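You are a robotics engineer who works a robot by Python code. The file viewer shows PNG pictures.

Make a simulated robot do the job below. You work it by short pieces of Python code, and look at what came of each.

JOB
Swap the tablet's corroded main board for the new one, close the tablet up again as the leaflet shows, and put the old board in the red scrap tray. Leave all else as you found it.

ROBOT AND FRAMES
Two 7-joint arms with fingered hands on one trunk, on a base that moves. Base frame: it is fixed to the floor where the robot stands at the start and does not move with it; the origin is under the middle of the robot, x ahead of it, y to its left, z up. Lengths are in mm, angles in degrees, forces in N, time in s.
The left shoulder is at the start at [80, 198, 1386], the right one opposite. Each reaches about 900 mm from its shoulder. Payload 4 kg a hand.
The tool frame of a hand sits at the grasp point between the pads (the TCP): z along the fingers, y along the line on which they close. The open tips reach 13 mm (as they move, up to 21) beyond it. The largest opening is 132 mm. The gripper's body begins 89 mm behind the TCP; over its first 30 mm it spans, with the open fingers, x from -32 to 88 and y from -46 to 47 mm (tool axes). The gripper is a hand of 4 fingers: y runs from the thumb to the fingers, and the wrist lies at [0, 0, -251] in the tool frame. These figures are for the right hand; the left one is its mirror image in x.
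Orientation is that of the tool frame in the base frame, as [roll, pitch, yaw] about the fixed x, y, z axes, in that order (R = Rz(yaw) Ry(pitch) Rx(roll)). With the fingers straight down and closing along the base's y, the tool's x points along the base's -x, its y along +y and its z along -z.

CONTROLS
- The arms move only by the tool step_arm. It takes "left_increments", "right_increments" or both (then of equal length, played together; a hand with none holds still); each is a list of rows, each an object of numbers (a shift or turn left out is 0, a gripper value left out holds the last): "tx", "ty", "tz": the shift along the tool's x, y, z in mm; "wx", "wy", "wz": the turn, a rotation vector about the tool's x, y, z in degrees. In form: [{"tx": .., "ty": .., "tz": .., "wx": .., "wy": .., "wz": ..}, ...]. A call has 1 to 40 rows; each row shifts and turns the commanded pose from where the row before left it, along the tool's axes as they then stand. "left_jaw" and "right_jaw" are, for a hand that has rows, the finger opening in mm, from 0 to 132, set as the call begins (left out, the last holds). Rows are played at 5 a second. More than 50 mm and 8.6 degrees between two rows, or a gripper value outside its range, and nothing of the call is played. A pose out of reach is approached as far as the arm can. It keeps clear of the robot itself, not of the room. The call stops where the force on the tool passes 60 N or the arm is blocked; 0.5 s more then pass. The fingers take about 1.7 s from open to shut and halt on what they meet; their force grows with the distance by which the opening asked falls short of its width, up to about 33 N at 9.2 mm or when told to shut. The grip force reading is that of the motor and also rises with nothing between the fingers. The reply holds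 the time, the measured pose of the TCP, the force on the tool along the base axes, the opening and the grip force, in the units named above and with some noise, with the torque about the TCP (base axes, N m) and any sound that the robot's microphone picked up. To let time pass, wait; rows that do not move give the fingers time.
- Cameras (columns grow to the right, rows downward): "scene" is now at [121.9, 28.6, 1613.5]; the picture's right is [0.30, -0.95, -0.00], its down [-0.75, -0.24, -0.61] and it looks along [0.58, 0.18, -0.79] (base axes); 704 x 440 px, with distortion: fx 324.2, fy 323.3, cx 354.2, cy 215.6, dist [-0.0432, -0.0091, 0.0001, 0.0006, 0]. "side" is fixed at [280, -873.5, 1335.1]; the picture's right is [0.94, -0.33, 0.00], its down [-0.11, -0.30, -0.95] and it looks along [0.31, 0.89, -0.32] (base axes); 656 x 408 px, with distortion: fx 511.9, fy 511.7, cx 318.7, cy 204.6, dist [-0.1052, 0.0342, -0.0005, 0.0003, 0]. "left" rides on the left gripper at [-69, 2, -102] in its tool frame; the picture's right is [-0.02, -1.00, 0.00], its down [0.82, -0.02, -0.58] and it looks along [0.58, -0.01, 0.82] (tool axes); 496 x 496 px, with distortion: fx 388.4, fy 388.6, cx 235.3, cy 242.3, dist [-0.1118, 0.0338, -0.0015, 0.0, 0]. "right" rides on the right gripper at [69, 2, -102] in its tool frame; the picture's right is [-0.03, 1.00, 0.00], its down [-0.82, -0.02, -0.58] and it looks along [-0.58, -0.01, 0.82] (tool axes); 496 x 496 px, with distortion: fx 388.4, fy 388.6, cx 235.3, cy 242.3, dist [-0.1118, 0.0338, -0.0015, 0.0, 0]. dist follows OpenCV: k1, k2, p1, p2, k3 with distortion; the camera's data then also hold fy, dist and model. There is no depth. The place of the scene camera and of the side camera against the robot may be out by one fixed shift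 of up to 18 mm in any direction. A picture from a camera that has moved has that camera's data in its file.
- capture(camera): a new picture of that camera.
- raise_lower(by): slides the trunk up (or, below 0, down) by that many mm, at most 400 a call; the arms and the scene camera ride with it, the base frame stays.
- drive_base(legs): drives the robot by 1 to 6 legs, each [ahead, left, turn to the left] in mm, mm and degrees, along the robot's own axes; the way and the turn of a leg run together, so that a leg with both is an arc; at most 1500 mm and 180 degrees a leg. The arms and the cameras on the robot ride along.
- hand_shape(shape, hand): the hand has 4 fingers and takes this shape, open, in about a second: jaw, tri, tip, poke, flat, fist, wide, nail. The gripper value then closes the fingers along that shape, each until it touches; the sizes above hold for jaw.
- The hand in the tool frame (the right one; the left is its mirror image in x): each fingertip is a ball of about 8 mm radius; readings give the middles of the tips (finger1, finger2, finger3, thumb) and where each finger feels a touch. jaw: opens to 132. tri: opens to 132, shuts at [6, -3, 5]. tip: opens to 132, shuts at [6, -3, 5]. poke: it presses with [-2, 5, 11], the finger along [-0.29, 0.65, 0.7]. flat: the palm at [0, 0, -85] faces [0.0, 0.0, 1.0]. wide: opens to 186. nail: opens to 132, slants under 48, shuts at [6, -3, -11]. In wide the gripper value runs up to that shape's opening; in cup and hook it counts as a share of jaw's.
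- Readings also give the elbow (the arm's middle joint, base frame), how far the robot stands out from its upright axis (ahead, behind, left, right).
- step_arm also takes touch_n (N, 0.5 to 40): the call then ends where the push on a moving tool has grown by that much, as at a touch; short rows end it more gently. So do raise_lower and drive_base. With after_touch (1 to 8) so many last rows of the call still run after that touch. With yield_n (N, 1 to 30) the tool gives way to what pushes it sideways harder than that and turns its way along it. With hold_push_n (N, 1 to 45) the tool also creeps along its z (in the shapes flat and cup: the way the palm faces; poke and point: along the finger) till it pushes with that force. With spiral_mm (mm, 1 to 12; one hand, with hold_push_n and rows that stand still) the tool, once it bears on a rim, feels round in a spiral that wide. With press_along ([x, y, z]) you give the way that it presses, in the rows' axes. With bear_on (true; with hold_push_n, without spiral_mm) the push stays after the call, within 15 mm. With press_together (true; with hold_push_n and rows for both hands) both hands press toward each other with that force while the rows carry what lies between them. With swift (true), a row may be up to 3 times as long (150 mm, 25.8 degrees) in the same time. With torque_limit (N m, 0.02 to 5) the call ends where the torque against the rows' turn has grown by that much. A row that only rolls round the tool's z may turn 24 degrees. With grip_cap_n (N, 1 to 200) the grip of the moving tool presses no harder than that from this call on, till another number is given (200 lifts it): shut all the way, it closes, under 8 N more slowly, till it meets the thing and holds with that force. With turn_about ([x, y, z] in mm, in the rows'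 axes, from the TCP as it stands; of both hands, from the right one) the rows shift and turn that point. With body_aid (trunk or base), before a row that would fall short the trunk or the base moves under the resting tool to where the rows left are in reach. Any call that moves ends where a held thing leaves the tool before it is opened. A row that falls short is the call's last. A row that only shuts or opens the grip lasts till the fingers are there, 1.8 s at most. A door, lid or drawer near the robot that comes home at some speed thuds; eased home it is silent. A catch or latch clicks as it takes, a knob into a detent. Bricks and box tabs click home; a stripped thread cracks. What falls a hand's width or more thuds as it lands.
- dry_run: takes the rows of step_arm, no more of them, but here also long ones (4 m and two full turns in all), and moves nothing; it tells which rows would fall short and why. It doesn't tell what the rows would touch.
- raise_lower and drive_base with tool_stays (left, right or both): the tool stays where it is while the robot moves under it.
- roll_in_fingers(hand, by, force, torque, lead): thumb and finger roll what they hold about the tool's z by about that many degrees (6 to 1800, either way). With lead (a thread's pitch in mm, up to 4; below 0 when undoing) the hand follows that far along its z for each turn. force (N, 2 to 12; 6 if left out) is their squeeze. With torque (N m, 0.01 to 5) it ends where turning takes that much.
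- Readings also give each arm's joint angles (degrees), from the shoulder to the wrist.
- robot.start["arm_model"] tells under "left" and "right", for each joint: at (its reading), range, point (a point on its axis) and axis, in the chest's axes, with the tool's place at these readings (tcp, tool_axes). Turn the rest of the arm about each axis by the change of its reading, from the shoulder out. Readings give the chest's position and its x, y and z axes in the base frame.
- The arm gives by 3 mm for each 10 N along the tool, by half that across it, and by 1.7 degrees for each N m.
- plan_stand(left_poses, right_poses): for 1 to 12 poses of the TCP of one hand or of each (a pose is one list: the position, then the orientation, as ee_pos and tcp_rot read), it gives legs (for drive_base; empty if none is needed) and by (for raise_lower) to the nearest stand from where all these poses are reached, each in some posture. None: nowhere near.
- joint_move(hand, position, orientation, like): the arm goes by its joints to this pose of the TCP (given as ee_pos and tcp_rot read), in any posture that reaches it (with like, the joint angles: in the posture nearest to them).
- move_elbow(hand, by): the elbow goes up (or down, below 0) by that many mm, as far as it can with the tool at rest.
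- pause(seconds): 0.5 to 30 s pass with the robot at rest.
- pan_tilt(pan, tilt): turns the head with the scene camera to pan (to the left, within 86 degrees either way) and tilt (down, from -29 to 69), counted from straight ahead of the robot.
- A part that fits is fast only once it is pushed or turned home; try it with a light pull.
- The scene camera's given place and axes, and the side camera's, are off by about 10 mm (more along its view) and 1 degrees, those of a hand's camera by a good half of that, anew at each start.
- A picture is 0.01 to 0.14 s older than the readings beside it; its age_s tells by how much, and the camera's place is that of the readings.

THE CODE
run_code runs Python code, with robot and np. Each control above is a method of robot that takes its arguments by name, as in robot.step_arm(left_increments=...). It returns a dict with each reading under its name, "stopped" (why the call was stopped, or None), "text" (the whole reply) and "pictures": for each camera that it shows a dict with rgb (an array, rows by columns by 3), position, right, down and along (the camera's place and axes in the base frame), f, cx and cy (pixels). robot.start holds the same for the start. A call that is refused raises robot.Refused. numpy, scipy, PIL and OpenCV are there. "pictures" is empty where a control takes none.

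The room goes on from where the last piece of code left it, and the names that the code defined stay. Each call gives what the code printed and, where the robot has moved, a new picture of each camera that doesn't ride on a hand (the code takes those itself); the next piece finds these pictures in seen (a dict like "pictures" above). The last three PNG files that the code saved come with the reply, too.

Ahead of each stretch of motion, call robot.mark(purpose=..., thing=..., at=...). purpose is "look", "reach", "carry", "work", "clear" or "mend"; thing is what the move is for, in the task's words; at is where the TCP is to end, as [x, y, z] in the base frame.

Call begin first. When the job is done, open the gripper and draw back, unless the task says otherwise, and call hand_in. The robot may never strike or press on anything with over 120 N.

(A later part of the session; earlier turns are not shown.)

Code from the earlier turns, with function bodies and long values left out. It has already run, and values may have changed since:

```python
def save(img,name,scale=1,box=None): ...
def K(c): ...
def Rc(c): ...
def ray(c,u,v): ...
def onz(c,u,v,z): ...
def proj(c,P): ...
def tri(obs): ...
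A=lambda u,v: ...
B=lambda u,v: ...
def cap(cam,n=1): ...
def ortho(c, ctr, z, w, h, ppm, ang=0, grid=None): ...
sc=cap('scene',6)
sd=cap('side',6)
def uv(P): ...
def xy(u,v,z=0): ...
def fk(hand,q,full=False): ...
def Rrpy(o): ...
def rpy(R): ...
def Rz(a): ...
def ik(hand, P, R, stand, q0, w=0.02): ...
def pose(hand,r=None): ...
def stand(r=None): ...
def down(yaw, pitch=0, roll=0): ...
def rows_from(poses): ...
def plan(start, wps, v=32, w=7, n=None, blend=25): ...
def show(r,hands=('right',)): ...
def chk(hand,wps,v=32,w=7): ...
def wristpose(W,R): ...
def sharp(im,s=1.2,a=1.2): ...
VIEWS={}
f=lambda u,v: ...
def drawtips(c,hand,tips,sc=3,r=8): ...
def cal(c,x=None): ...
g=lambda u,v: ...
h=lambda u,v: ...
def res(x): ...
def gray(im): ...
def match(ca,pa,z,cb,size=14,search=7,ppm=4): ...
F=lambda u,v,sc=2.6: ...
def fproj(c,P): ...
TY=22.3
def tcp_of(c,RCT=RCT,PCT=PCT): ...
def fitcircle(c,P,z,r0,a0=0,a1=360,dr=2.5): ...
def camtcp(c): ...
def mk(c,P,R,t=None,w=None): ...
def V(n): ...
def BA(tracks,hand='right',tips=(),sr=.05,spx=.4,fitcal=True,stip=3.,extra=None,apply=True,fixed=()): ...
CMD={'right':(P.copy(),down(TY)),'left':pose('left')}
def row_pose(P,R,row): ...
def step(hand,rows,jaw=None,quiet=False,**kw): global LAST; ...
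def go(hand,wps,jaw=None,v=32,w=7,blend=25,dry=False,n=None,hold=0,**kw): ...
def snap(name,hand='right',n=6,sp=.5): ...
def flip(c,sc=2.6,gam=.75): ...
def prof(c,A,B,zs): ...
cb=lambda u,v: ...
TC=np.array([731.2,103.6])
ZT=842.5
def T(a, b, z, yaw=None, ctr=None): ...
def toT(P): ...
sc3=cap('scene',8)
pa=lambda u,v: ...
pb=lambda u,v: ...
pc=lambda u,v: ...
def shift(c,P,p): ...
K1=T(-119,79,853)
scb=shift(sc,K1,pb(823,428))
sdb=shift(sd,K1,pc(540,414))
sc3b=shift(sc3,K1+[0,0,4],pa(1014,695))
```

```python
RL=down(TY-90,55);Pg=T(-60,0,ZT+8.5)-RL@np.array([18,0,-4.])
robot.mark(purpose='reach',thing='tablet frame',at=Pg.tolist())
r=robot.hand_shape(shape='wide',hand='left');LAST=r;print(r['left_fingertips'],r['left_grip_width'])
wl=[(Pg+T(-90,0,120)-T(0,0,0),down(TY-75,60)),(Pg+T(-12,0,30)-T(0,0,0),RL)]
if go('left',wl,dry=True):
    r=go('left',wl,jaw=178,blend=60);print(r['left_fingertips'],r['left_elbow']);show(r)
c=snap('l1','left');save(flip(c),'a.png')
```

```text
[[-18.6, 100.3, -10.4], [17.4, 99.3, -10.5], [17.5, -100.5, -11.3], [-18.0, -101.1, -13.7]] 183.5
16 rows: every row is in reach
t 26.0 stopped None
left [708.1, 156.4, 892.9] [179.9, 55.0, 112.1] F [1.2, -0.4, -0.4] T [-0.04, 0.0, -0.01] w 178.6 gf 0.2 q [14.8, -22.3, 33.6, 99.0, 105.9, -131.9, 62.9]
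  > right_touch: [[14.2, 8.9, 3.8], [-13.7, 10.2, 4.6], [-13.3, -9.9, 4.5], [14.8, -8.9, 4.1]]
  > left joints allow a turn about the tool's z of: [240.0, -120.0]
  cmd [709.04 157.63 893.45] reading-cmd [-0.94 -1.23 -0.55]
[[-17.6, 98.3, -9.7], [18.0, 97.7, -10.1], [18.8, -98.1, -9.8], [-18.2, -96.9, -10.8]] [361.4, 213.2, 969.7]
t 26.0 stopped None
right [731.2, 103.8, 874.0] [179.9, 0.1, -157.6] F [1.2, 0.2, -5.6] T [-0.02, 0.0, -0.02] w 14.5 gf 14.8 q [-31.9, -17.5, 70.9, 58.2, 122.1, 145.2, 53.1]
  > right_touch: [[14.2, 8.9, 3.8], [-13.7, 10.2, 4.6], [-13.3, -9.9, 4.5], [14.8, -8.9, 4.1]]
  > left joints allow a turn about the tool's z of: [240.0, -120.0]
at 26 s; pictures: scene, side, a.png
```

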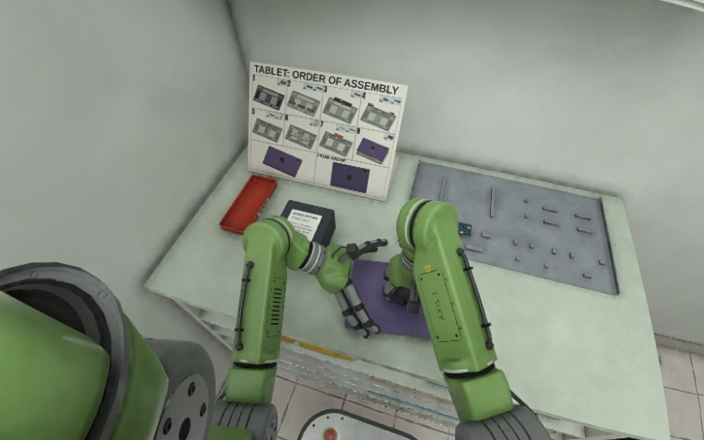

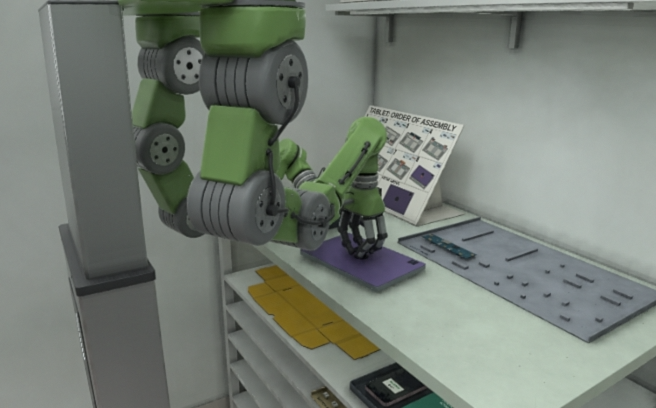

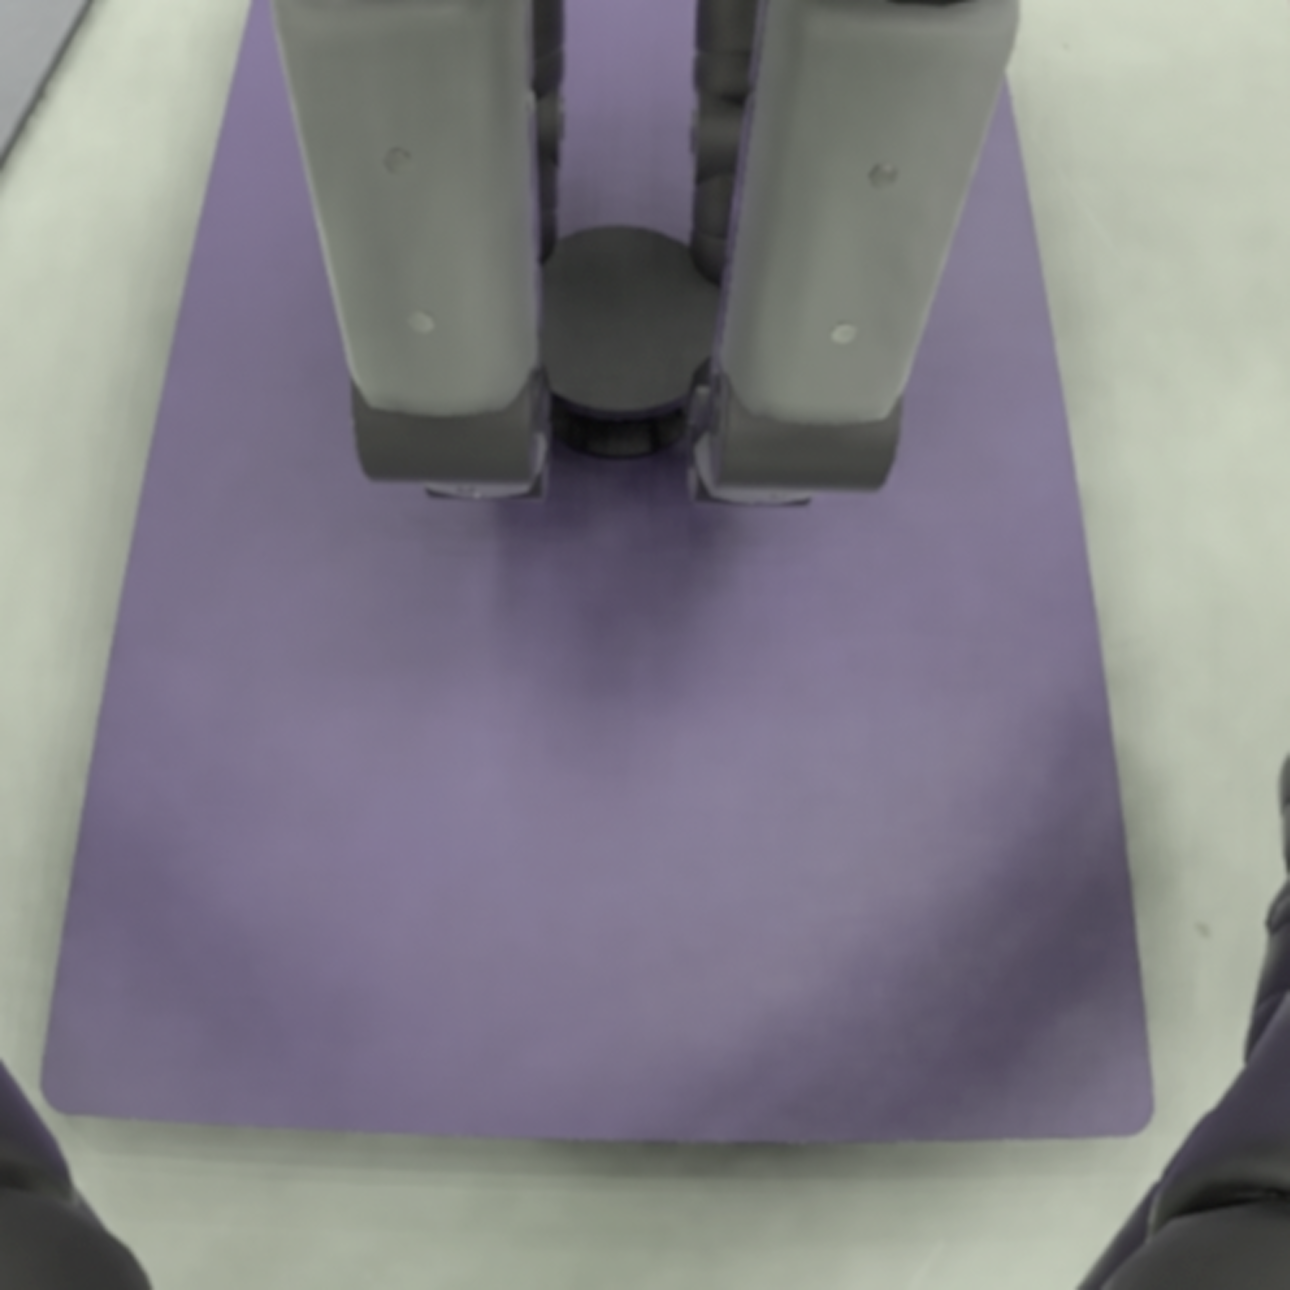

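```python
c=V('l1');G=lambda u,v,sc=2.6:((u+.5)/sc-.5,(v+.5)/sc-.5)
for p in [(150,455),(70,905),(1070,445),(1130,860),(150,1120),(600,1140),(1100,1137)]:
    print(p,toT(onz(c,*G(*p),857)))
print('knob',toT(onz(c,*G(622,318),873.5)),'tcp',toT(c['tcp'][0]))
```

```text
(150, 455) [-17.71  80.02 857.  ]
(70, 905) [-93.57  79.8  857.  ]
(1070, 445) [-11.53 -81.37 857.  ]
(1130, 860) [-84.18 -80.84 857.  ]
(150, 1120) [-122.81   63.42  857.  ]
(600, 1140) [-123.31    0.12  857.  ]
(1100, 1137) [-123.7   -71.26  857.  ]
knob [ -0.39  -1.09 873.5 ] tcp [-58.4   -0.   893.45]
at 26 s; pictures: none, as the robot has not moved
```

```python
def wrow(hand,d):
    t=CMD[hand][1].T@np.array(d,float);return dict(tx=float(t[0]),ty=float(t[1]),tz=float(t[2]))
Pg=T(-45,-.6,866)
rows=rows_from(plan(CMD['left'],[(Pg,RL)],v=8))+[wrow('left',[0,0,-1.2])]*8+[wrow('left',[0,0,2])]
r=step('left',rows,jaw=170,touch_n=2.5,after_touch=1);print(r['left_fingertips']);show(r)
c=snap('l2','left');save(flip(c),'a.png')
```

```text
t 29.8 stopped stopped in row 15 (left hand): the force on the tool changed by as much as was asked; the commanded pose now lies on the row's line, as far along as the tool got
left [715.0, 144.8, 858.4] [179.9, 55.0, 112.2] F [0.1, -0.4, 0.7] T [0.02, 0.01, 0.01] w 169.3 gf 0.0 q [12.3, -20.9, 28.6, 97.1, 99.0, -123.5, 54.3]
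  > left_touch: [-, [23.6, 88.5, -7.2], [24.2, -81.7, -24.9], -]
  > right_touch: [[14.0, 9.7, 3.4], [-14.2, 10.8, 4.1], [-13.9, -9.7, 4.6], [15.2, -9.0, 4.3]]
  > left joints allow a turn about the tool's z of: [230.0, -130.0]
  > stopped in row 15 (left hand): the force on the tool changed by as much as was asked; the commanded pose now lies on the row's line, as far along as the tool got
  cmd [714.01 144.99 857.98] reading-cmd [ 0.99 -0.19  0.42]
[[-17.4, 92.8, -7.1], [17.5, 92.3, -7.3], [17.6, -93.5, -6.8], [-17.4, -93.1, -7.0]]
t 29.8 stopped stopped in row 15 (left hand): the force on the tool changed by as much as was asked; the commanded pose now lies on the row's line, as far along as the tool got
right [729.5, 102.8, 873.5] [179.9, 0.1, -157.6] F [0.7, -0.3, -5.6] T [0.01, -0.02, -0.01] w 14.5 gf 15.0 q [-31.9, -17.4, 70.5, 58.3, 122.3, 144.9, 53.4]
  > left_touch: [-, [23.6, 88.5, -7.2], [24.2, -81.7, -24.9], -]
  > right_touch: [[14.0, 9.7, 3.4], [-14.2, 10.8, 4.1], [-13.9, -9.7, 4.6], [15.2, -9.0, 4.3]]
  > left joints allow a turn about the tool's z of: [230.0, -130.0]
  > stopped in row 15 (left hand): the force on the tool changed by as much as was asked; the commanded pose now lies on the row's line, as far along as the tool got
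at 30 s; pictures: scene, side, a.png
```

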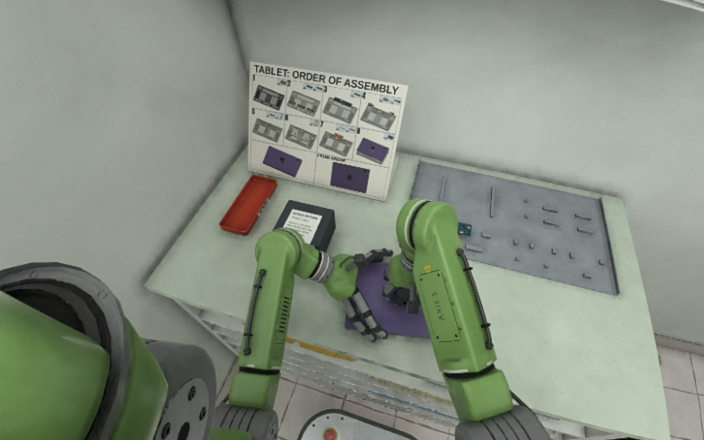

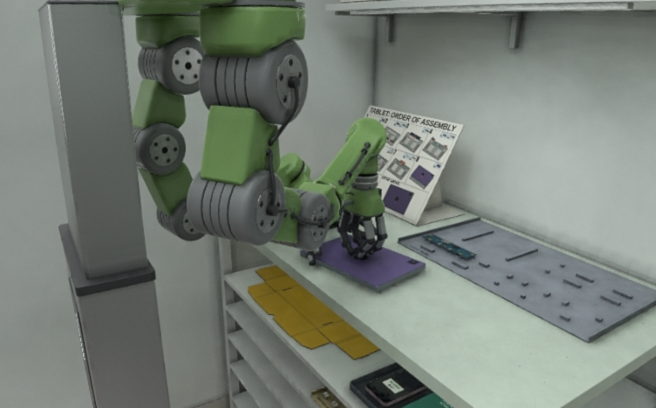

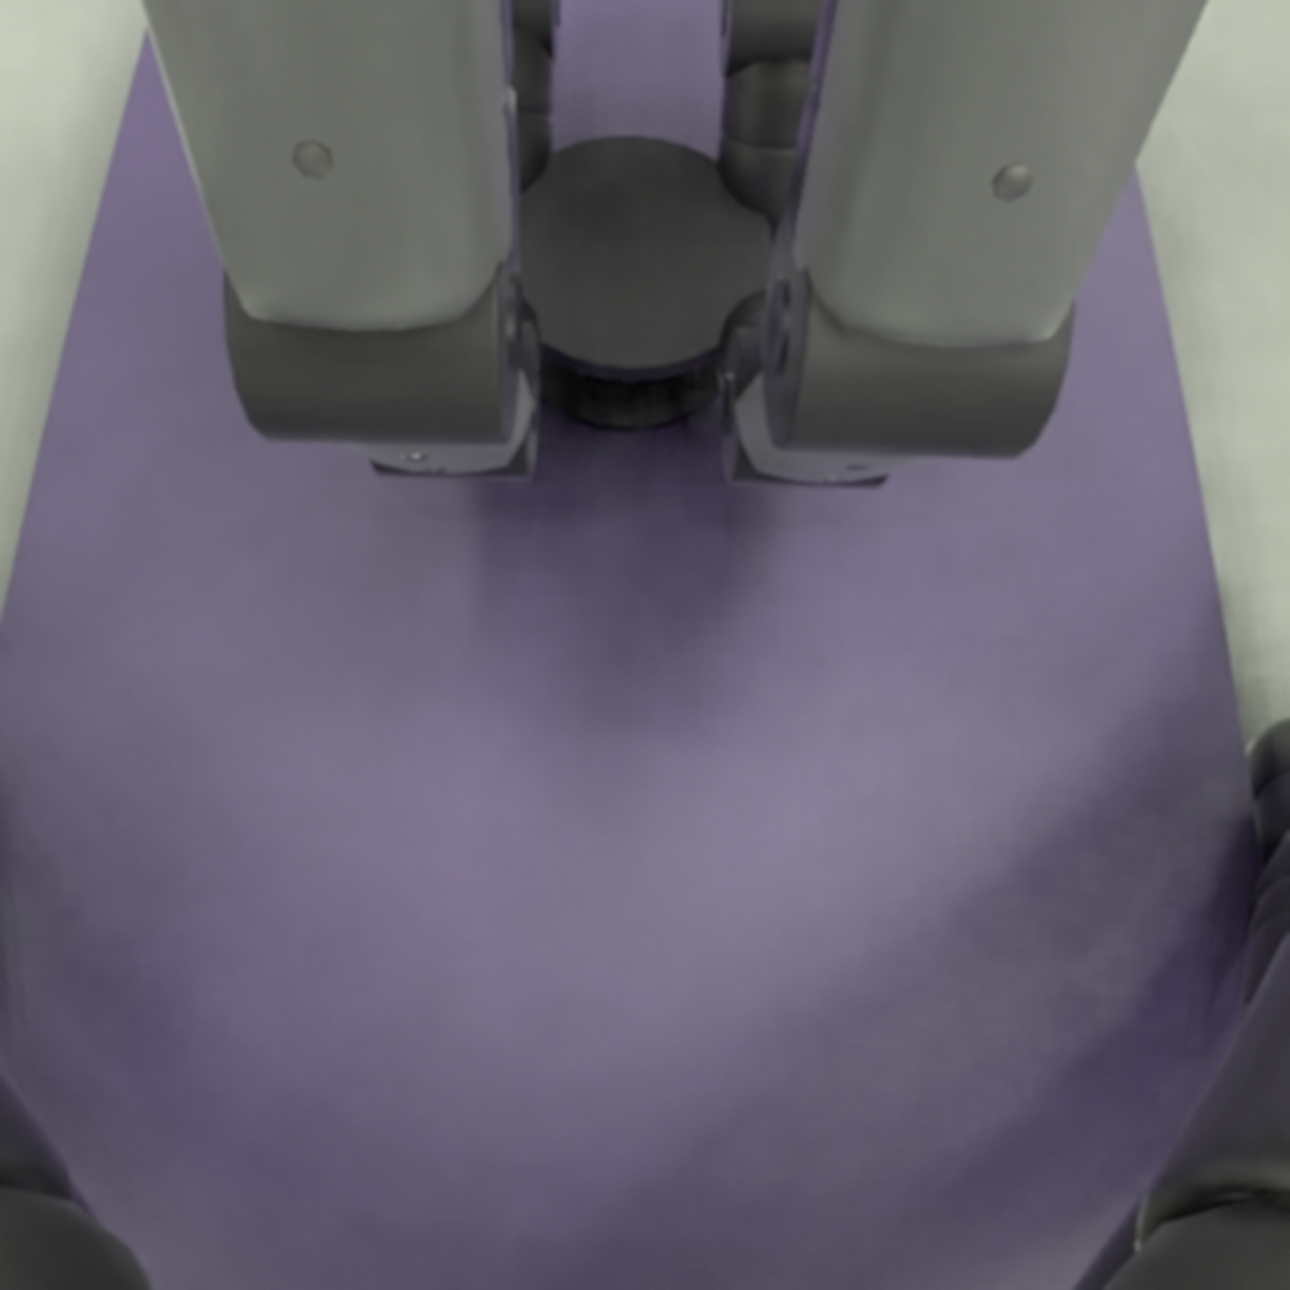

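```python
def intool(name,p,x):
    c=mk(VIEWS[name],np.zeros(3),np.eye(3));o,d=ray(c,*p);return o+d*(x-o[0])/d[0]
print('132 left', intool('leaf',G(1288,835,2.8),9),intool('leaf',G(22,803,2.8),9))
print('132 right',intool('r1',f(15,493),-9))
print('70',intool('r2',F(165,523),-9),intool('r2',F(1205,520),-9),intool('r2',F(40,858),27))
print('52',intool('r4',F(230,535),-9),intool('r4',F(1142,526),-9),intool('r4',F(128,868),27),intool('r4',F(1203,838),27))
print('21',intool('r5',F(350,545),-9),intool('r5',F(1028,541),-9),intool('r5',F(275,878),27),intool('r5',F(1045,847),27),'mid',intool('r5',F(120,300),-9),intool('r5',F(1262,290),-9))
sc4=cap('scene',8);sd4=cap('side',8)
save(sc4['rgb'],'a.png',10,(305,235,425,350))
save(sd4['rgb'],'b.png',10,(285,215,405,295))
```

```text
132 left [  9.   -68.74 -19.29] [  9.    68.79 -17.86]
132 right [ -9.    67.71 -19.38]
70 [ -9.    52.83 -17.23] [ -9.   -53.29 -15.91] [ 27.    53.73 -16.73]
52 [ -9.    46.77 -15.2 ] [ -9.   -46.77 -14.96] [ 27.    47.08 -14.81] [ 27.   -40.5  -17.29]
21 [ -9.    34.8  -13.26] [ -9.   -35.22 -12.65] [ 27.   35.3 -12.8] [ 27.   -27.43 -16.56] mid [ -9.    46.12 -43.38] [ -9.   -46.34 -43.57]
at 30 s; pictures: a.png, b.png
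```

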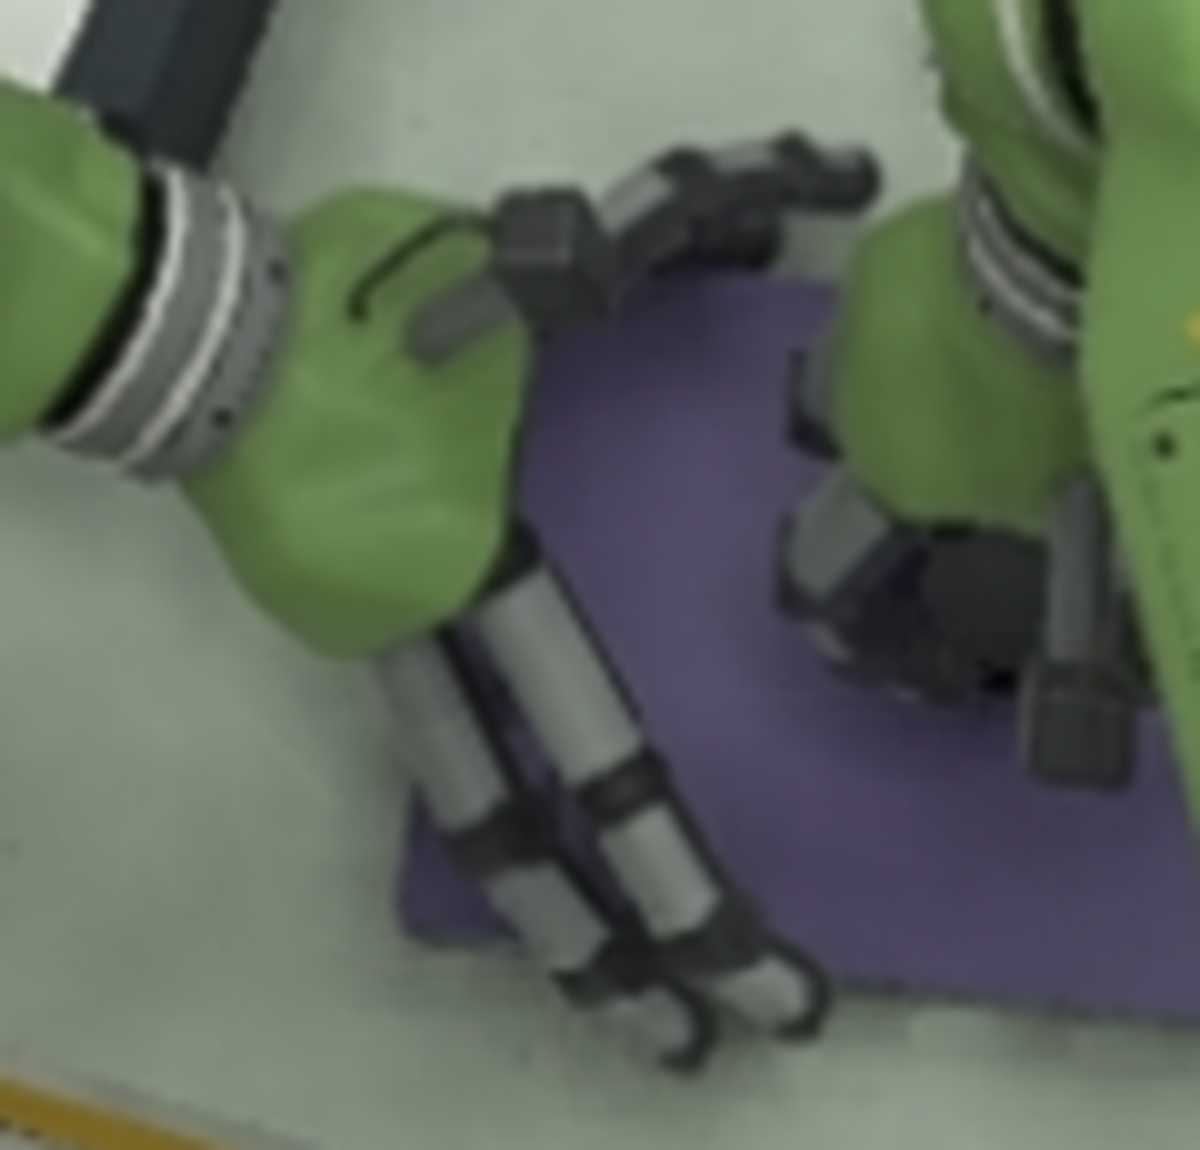

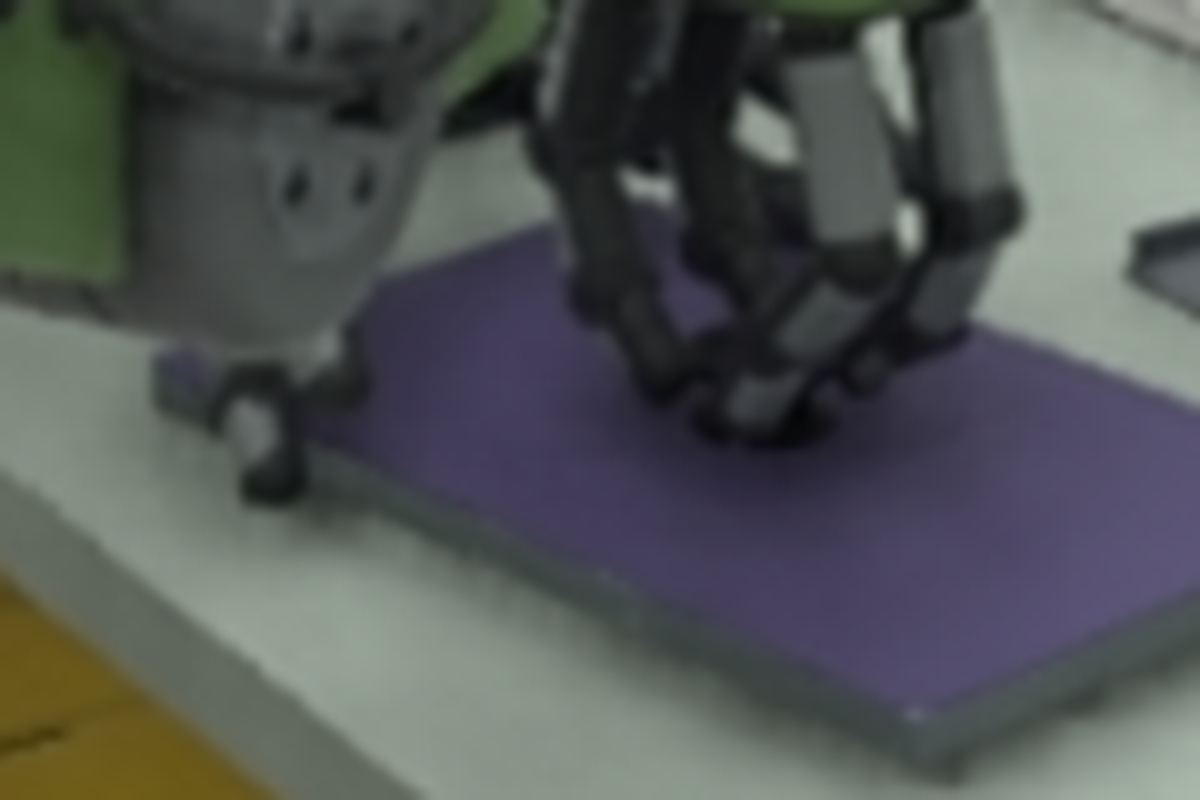

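```python
def step2(lrows,rrows,lj=None,rj=None,quiet=False,**kw):
    global LAST
    n=max(len(lrows),len(rrows));lrows=lrows+[{'tz':0.}]*(n-len(lrows));rrows=rrows+[{'tz':0.}]*(n-len(rrows))
    a=dict(left_increments=lrows,right_increments=rrows)
    if lj is not None:a['left_jaw']=float(lj)
    if rj is not None:a['right_jaw']=float(rj)
    r=robot.step_arm(**a,**kw);LAST=r
    for hand,rows in (('left',lrows),('right',rrows)):
        P,R=CMD[hand]
        for row in rows:P,R=row_pose(P,R,row)
        if r['stopped'] or 'out of reach' in r['text']:
            c=cap(hand,1);c['hand']=hand;P=(pose(hand)[0]+camtcp(c)[0])/2;R=camtcp(c)[1]
        CMD[hand]=(P,R)
    if not quiet: show(r,('left','right'));print('  cmd',CMD['left'][0],CMD['right'][0])
    return r
for da in (10,15,20,25,30):
    go('left',[(CMD['left'][0]+T(da,0,10)-T(0,0,0),RL)],dry=True)
P,R=CMD['left'];print('cam corner',toT(P+R@np.array([-88,0,-89])),'palm',toT(P+R@np.array([-32,0,-89])),'upper tip',toT(P+R@np.array([-18,80,0])))
```

```text
3 rows: every row is in reach
3 rows: every row is in reach
3 rows: every row is in reach
3 rows: every row is in reach
3 rows: every row is in reach
cam corner [-67.26  -0.43 981.11] palm [-99.37  -0.44 935.23] upper tip [-34.68  79.81 872.84]
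at 30 s; pictures: scene, side
```

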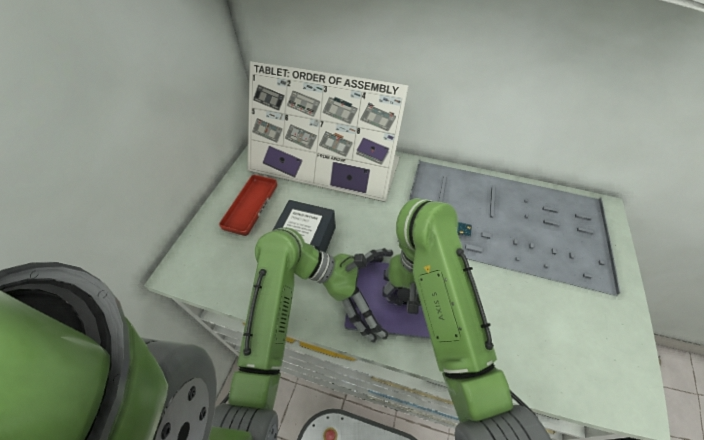

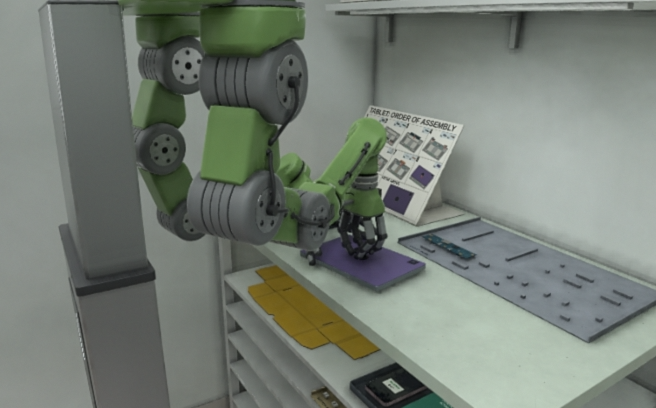

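```python
robot.mark(purpose='work',thing='back cover and tablet frame',at=[730.6,103.4,882])
lr=rows_from(plan(CMD['left'],[(CMD['left'][0]+T(14,-.3,10)-T(0,0,0),RL)],n=5))
rr=[dict(tz=-.6)]*5
r=step2(lr,rr,lj=174,rj=0,grip_cap_n=200)
r=step('left',[{'tz':0.}]*6,jaw=150);show(r);print(r['left_fingertips'])
c=snap('l3','left');c2=snap('r7');save(np.hstack([flip(c,1.5),flip(c2,1.5)]),'a.png')
```

```text
t 31.3 stopped None
left [719.3, 131.6, 868.7] [179.9, 55.0, 112.2] F [0.8, 0.1, -0.7] T [-0.03, 0.01, -0.01] w 173.2 gf 0.1 q [9.6, -21.2, 29.4, 98.2, 97.6, -121.5, 56.0]
right [729.7, 102.9, 875.7] [179.9, 0.1, -157.6] F [0.0, 0.9, -5.6] T [0.02, 0.0, -0.01] w 14.9 gf 32.9 q [-31.9, -17.6, 71.2, 58.2, 121.9, 145.4, 53.0]
  > right_touch: [[14.5, 10.9, 5.3], [-14.8, 9.9, 3.4], [-15.1, -8.8, 3.6], [15.5, -7.8, 3.5]]
  > left joints allow a turn about the tool's z of: [230.0, -120.0]
  > right joints allow a turn about the tool's z of: [130.0, -230.0]
  cmd [719.05 131.92 867.98] [730.6  103.39 878.27]
t 33.8 stopped None
left [719.2, 131.6, 869.3] [179.6, 55.0, 111.8] F [-3.6, -1.9, 5.5] T [0.04, 0.18, 0.02] w 149.7 gf 0.1 q [9.6, -21.3, 29.6, 98.4, 97.8, -121.9, 56.1]
  > left_mean force: [-4.1, -1.42, 6.41]
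  > left_touch: [-, [21.2, 84.3, -4.8], [19.2, -77.8, -6.8], -]
  > right_mean force: [3.64, 1.51, -9.33]
  > right_touch: [[14.9, 7.9, 3.1], [-15.0, 8.2, 2.8], [-15.4, -10.3, 3.3], [17.9, -1.1, -0.3]]
  > left joints allow a turn about the tool's z of: [230.0, -120.0]
  cmd [719.05 131.92 867.98] reading-cmd [ 0.15 -0.32  1.32]
t 33.8 stopped None
right [730.4, 102.2, 875.2] [-180.0, 0.5, -157.8] F [2.7, 1.6, -9.3] T [0.01, -0.26, -0.06] w 11.0 gf 32.8 q [-31.9, -17.5, 70.8, 58.5, 122.1, 145.0, 53.3]
  > left_mean force: [-4.1, -1.42, 6.41]
  > left_touch: [-, [21.2, 84.3, -4.8], [19.2, -77.8, -6.8], -]
  > right_mean force: [3.64, 1.51, -9.33]
  > right_touch: [[14.9, 7.9, 3.1], [-15.0, 8.2, 2.8], [-15.4, -10.3, 3.3], [17.9, -1.1, -0.3]]
  > left joints allow a turn about the tool's z of: [230.0, -120.0]
[[-18.5, 83.0, 1.1], [17.5, 89.7, -4.0], [17.8, -84.9, -1.4], [-18.7, -83.0, 0.7]]
at 34 s; pictures: scene, side, a.png
```

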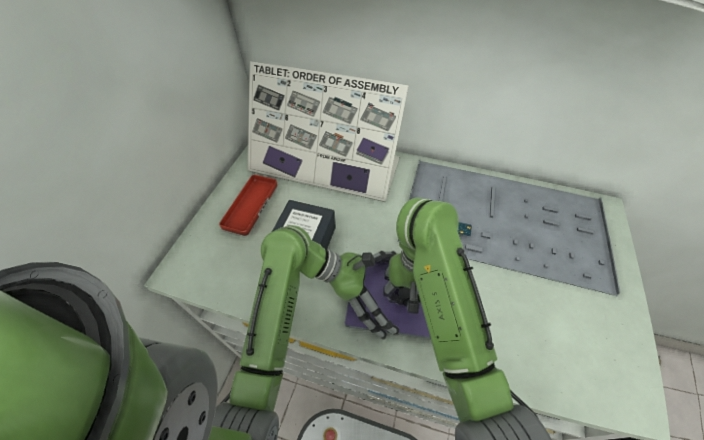

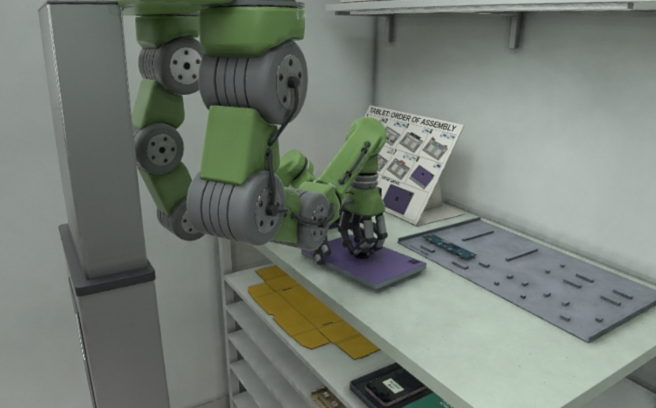

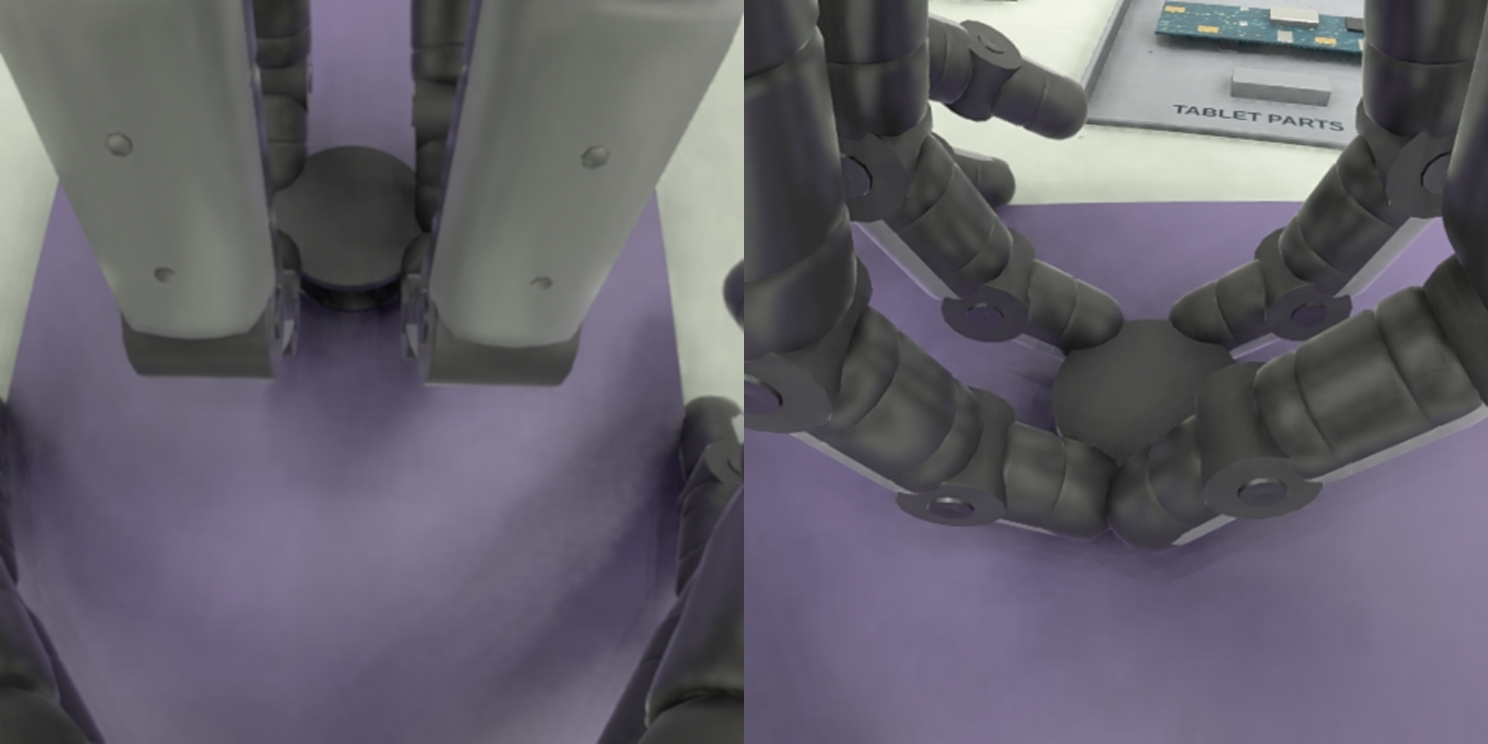

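```python
print(LAST['right_fingertips'])
sd5=cap('side',10);save(sd5['rgb'],'a.png',10,(292,225,432,300))
save(flip(V('r7')),'b.png');save(flip(V('l3')),'c.png')
```

```text
[[18.1, 11.1, 3.0], [-18.0, 11.3, 3.7], [-17.4, -13.2, 3.2], [21.6, -1.5, 0.2]]
at 34 s; pictures: a.png, b.png, c.png
```

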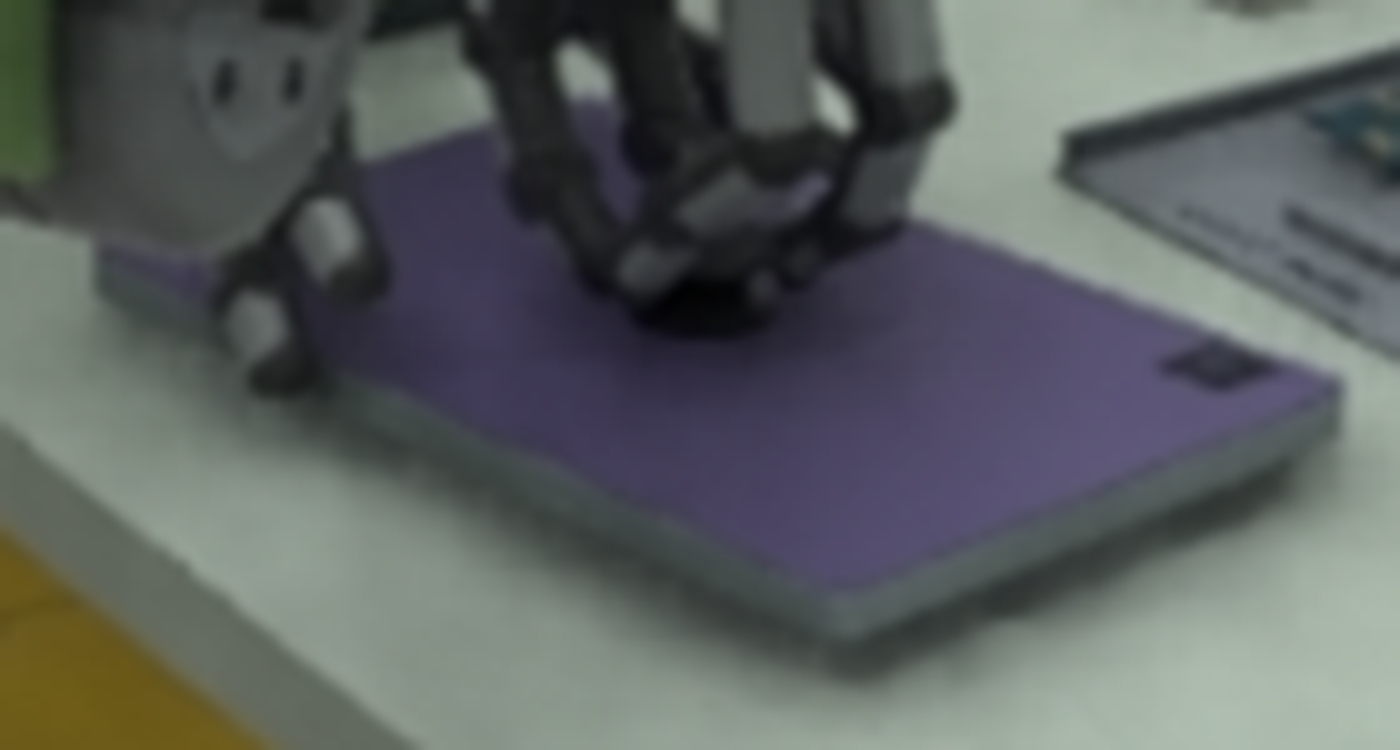

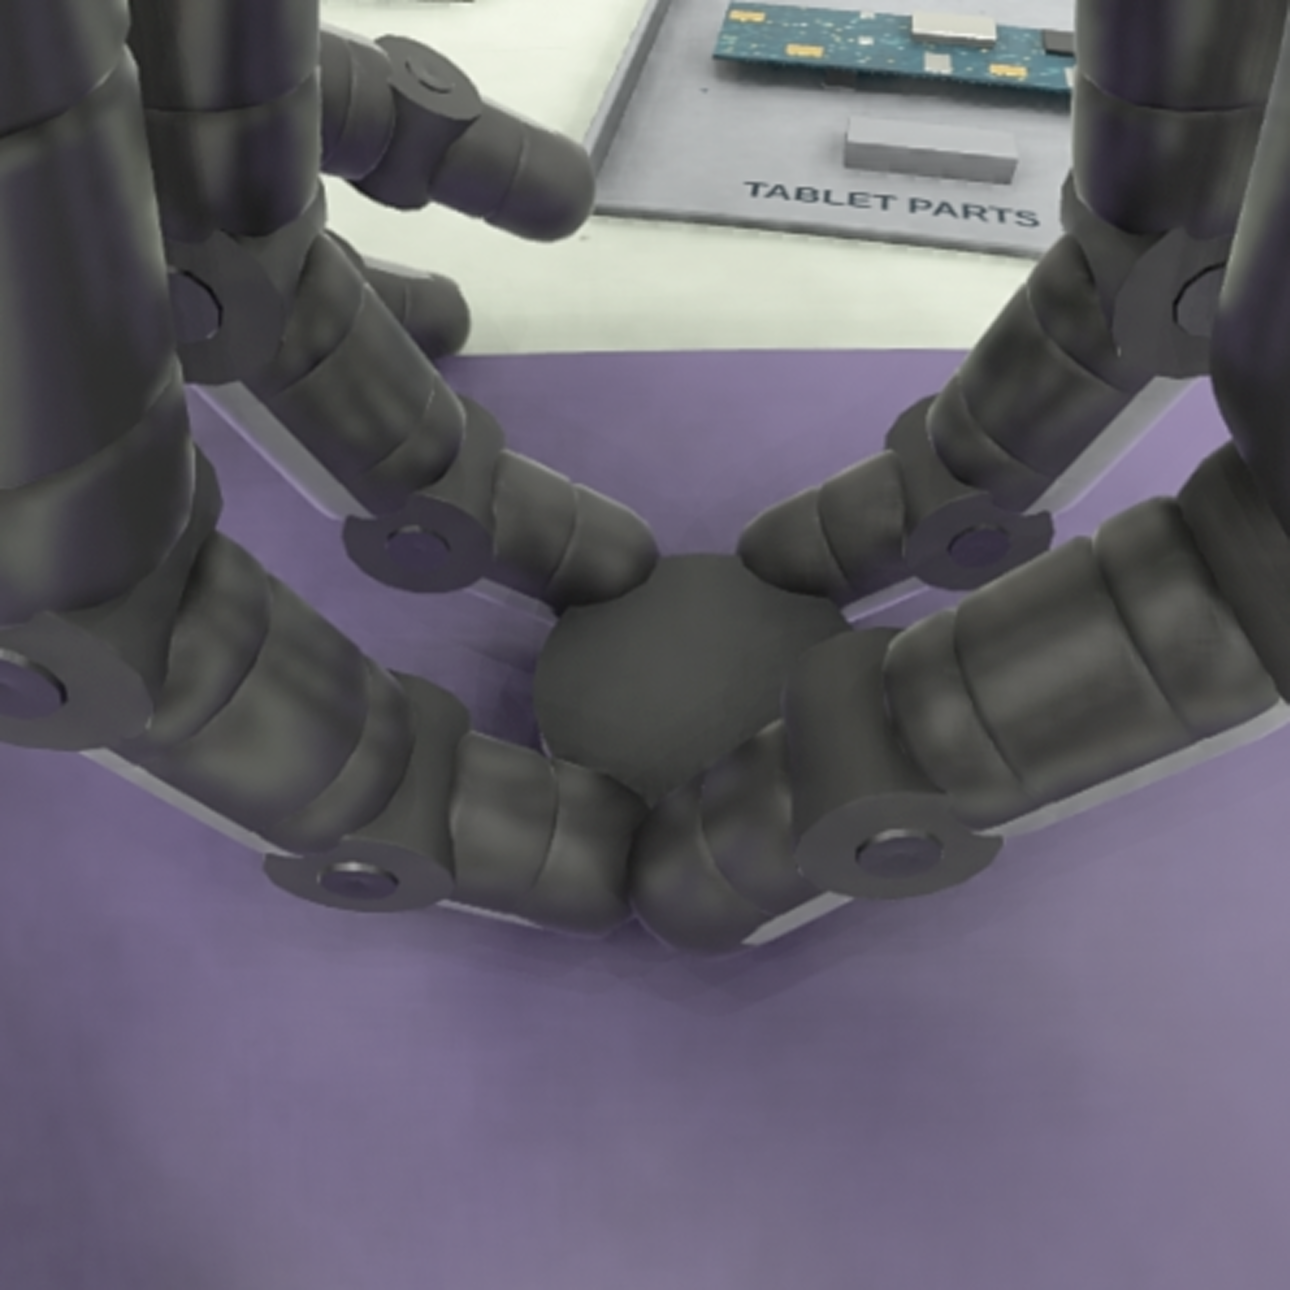

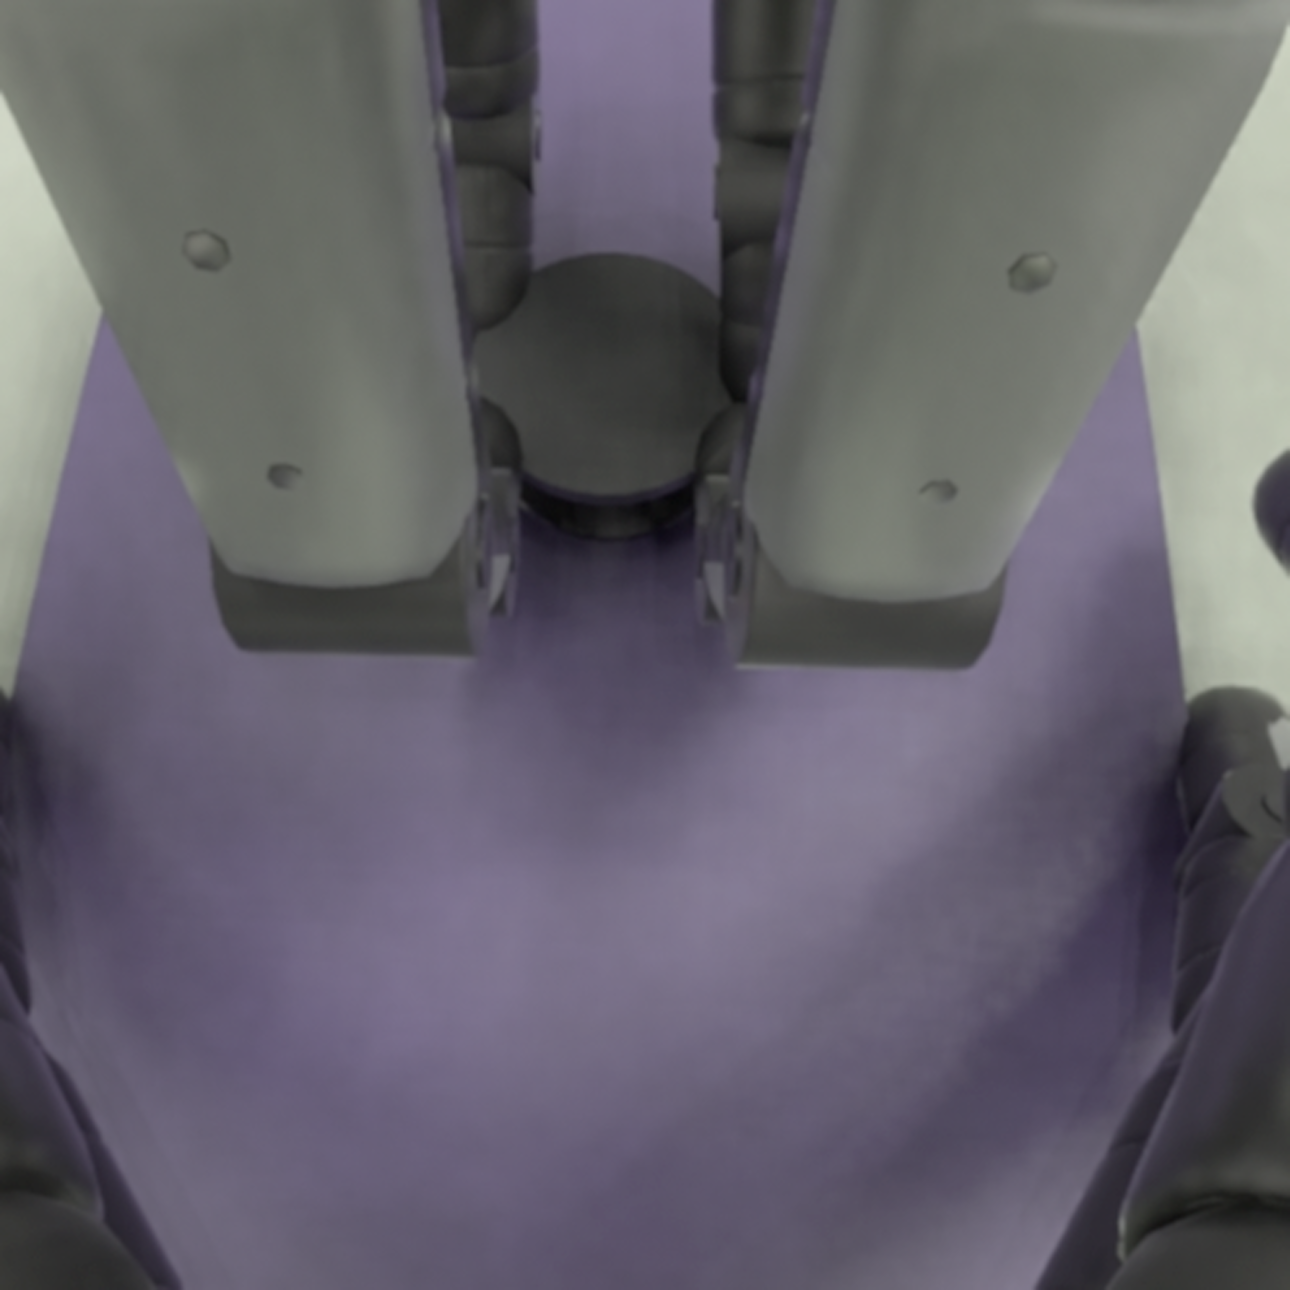

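```python
robot.mark(purpose='mend',thing='tablet',at=[730.6,103.4,870])
r=step2([wrow('left',[0,0,.8])]*8,[dict(tz=1.)]*8+[{'tz':0.}]*2,lj=178)
```

```text
t 36.7 stopped None
left [718.1, 131.3, 873.4] [179.7, 55.1, 112.0] F [0.9, -0.1, 0.2] T [0.02, -0.03, -0.01] w 176.8 gf 0.0 q [9.6, -21.3, 30.3, 98.4, 98.4, -122.5, 57.2]
right [730.1, 103.6, 869.4] [-180.0, 0.4, -157.7] F [-0.6, 0.6, -0.7] T [0.03, -0.22, -0.02] w 11.0 gf 23.8 q [-32.0, -17.3, 69.4, 59.3, 123.0, 143.9, 54.2]
  > left_mean force: [-0.52, 0.16, 0.11]
  > right_mean force: [-1.26, -0.11, -1.15]
  > right_touch: [[14.9, 7.9, 3.6], [-15.8, 7.6, 3.1], [-15.2, -12.0, 3.5], [18.1, -1.9, 0.7]]
  > left joints allow a turn about the tool's z of: [230.0, -120.0]
  > right joints allow a turn about the tool's z of: [130.0, -240.0]
  cmd [719.05 131.92 874.38] [730.6  103.39 870.27]
at 37 s; pictures: scene, side
```

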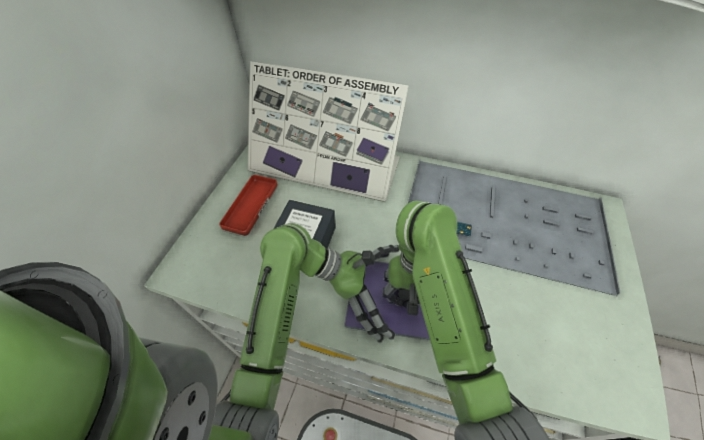

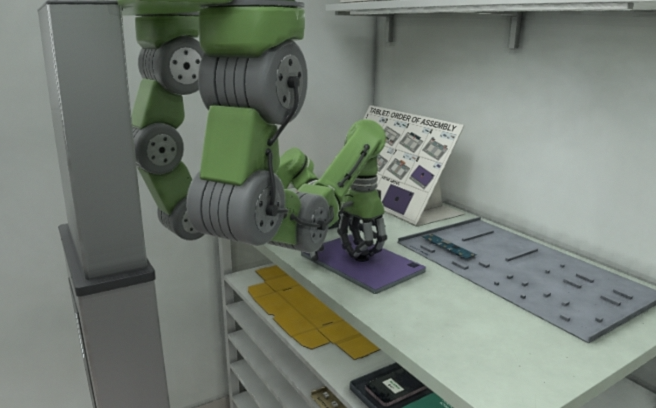

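```python
RL2=down(TY+90,-50)
def rollz(R,a): return R@Rz(a)
Rm=down(TY-90,52.5)
wl=[(T(-75,0,930),rollz(RL,22)),(T(-100,-10,955),rollz(Rm,90)),(T(-80,0,935),rollz(RL2,-25)),(T(-50,1,912),RL2)]
pl=plan(CMD['left'],wl,w=8.2,blend=60);lr=rows_from(pl);print(len(lr))
for P,R in pl[::3]: print(toT(P),'cam',toT(P+R@np.array([-88,0,-105])),'wrist',toT(P-R[:,2]*251))
print(robot.dry_run(left_increments=lr)['text'])
chk('left',wl+[(T(-12,0,866),RL2)])
```

```text
24
[-30.81  -0.5  874.38] cam [ -66.35   -0.5  1006.69] wrist [-236.42   -0.5  1018.35]
[-59.21  -0.23 910.09] cam [ -96.79  -25.03 1039.48] wrist [-264.82   -0.23 1054.06]
[-79.04  -2.3  933.61] cam [-125.82  -59.37 1049.04] wrist [-282.95   -0.96 1079.97]
[-90.82  -6.32 945.82] cam [-153.69  -85.72 1038.08] wrist [-292.28   -4.78 1095.53]
[-94.96  -7.75 949.96] cam [-178.26  -95.75 1013.88] wrist [-294.09   -7.75 1102.76]
[-92.29  -6.15 947.29] cam [-197.64  -85.57  984.21] wrist [-288.92   -4.65 1103.29]
[-82.59  -1.98 937.93] cam [-206.13  -59.12  953.39] wrist [-276.5    -0.8  1097.29]
[-68.23   0.37 925.98] cam [-202.93  -24.43  928.8 ] wrist [-260.5     0.37 1087.32]
[-50.   1. 912.] cam [-187.      1.    912.08] wrist [-242.28    1.   1073.34]
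every row is in reach
left fingertips at the last pose, as now bent (base frame): [[616.0, 130.0, 904.0], [624.0, 109.0, 933.0], [804.0, 181.0, 933.0], [796.0, 205.0, 906.0]]
0 [718.1 131.3 873.4] [   9.79  -21.29   30.19   98.24   98.53 -122.63   57.01] 0.0
3 [708.4  157.62 909.14] [  15.05  -21.79   34.55  100.3   108.77 -135.03   53.54] 0.0
6 [701.56 172.22 928.79] [  17.82  -20.8    35.62  102.11  116.7  -143.84   41.36] 0.0
9 [693.57 182.46 942.24] [  19.84  -20.19   36.17  104.02  124.2  -151.89   28.89] 0.0
12 [689.   187.27 948.42] [  20.71  -18.91   34.53  106.57  129.1  -157.15   14.18] 0.0
15 [688.14 188.52 949.91] [  20.65  -16.58   30.87  109.53  131.76 -160.19   -2.45] 0.0
18 [691.1  186.13 946.57] [  19.54  -13.03   25.24  112.62  131.81 -160.98  -21.23] 0.0
21 [697.64 179.74 938.46] [  17.47   -8.89   17.66  116.28  126.99 -157.37  -44.4 ] 0.0
24 [704.22 169.75 928.51] [  14.93   -5.96   11.06  119.28  119.92 -151.49  -69.89] 0.0
27 [714.63 146.04 905.79] [  10.07   -4.15    4.3   120.4   107.38 -139.34 -101.05] 0.0
30 [726.65 114.7  866.  ] [   3.79   -3.88   -0.38  117.38   93.57 -123.77 -114.64] 0.0
end [   3.79   -3.88   -0.38  117.38   93.57 -123.77 -114.64]
at 37 s; pictures: scene, side
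```

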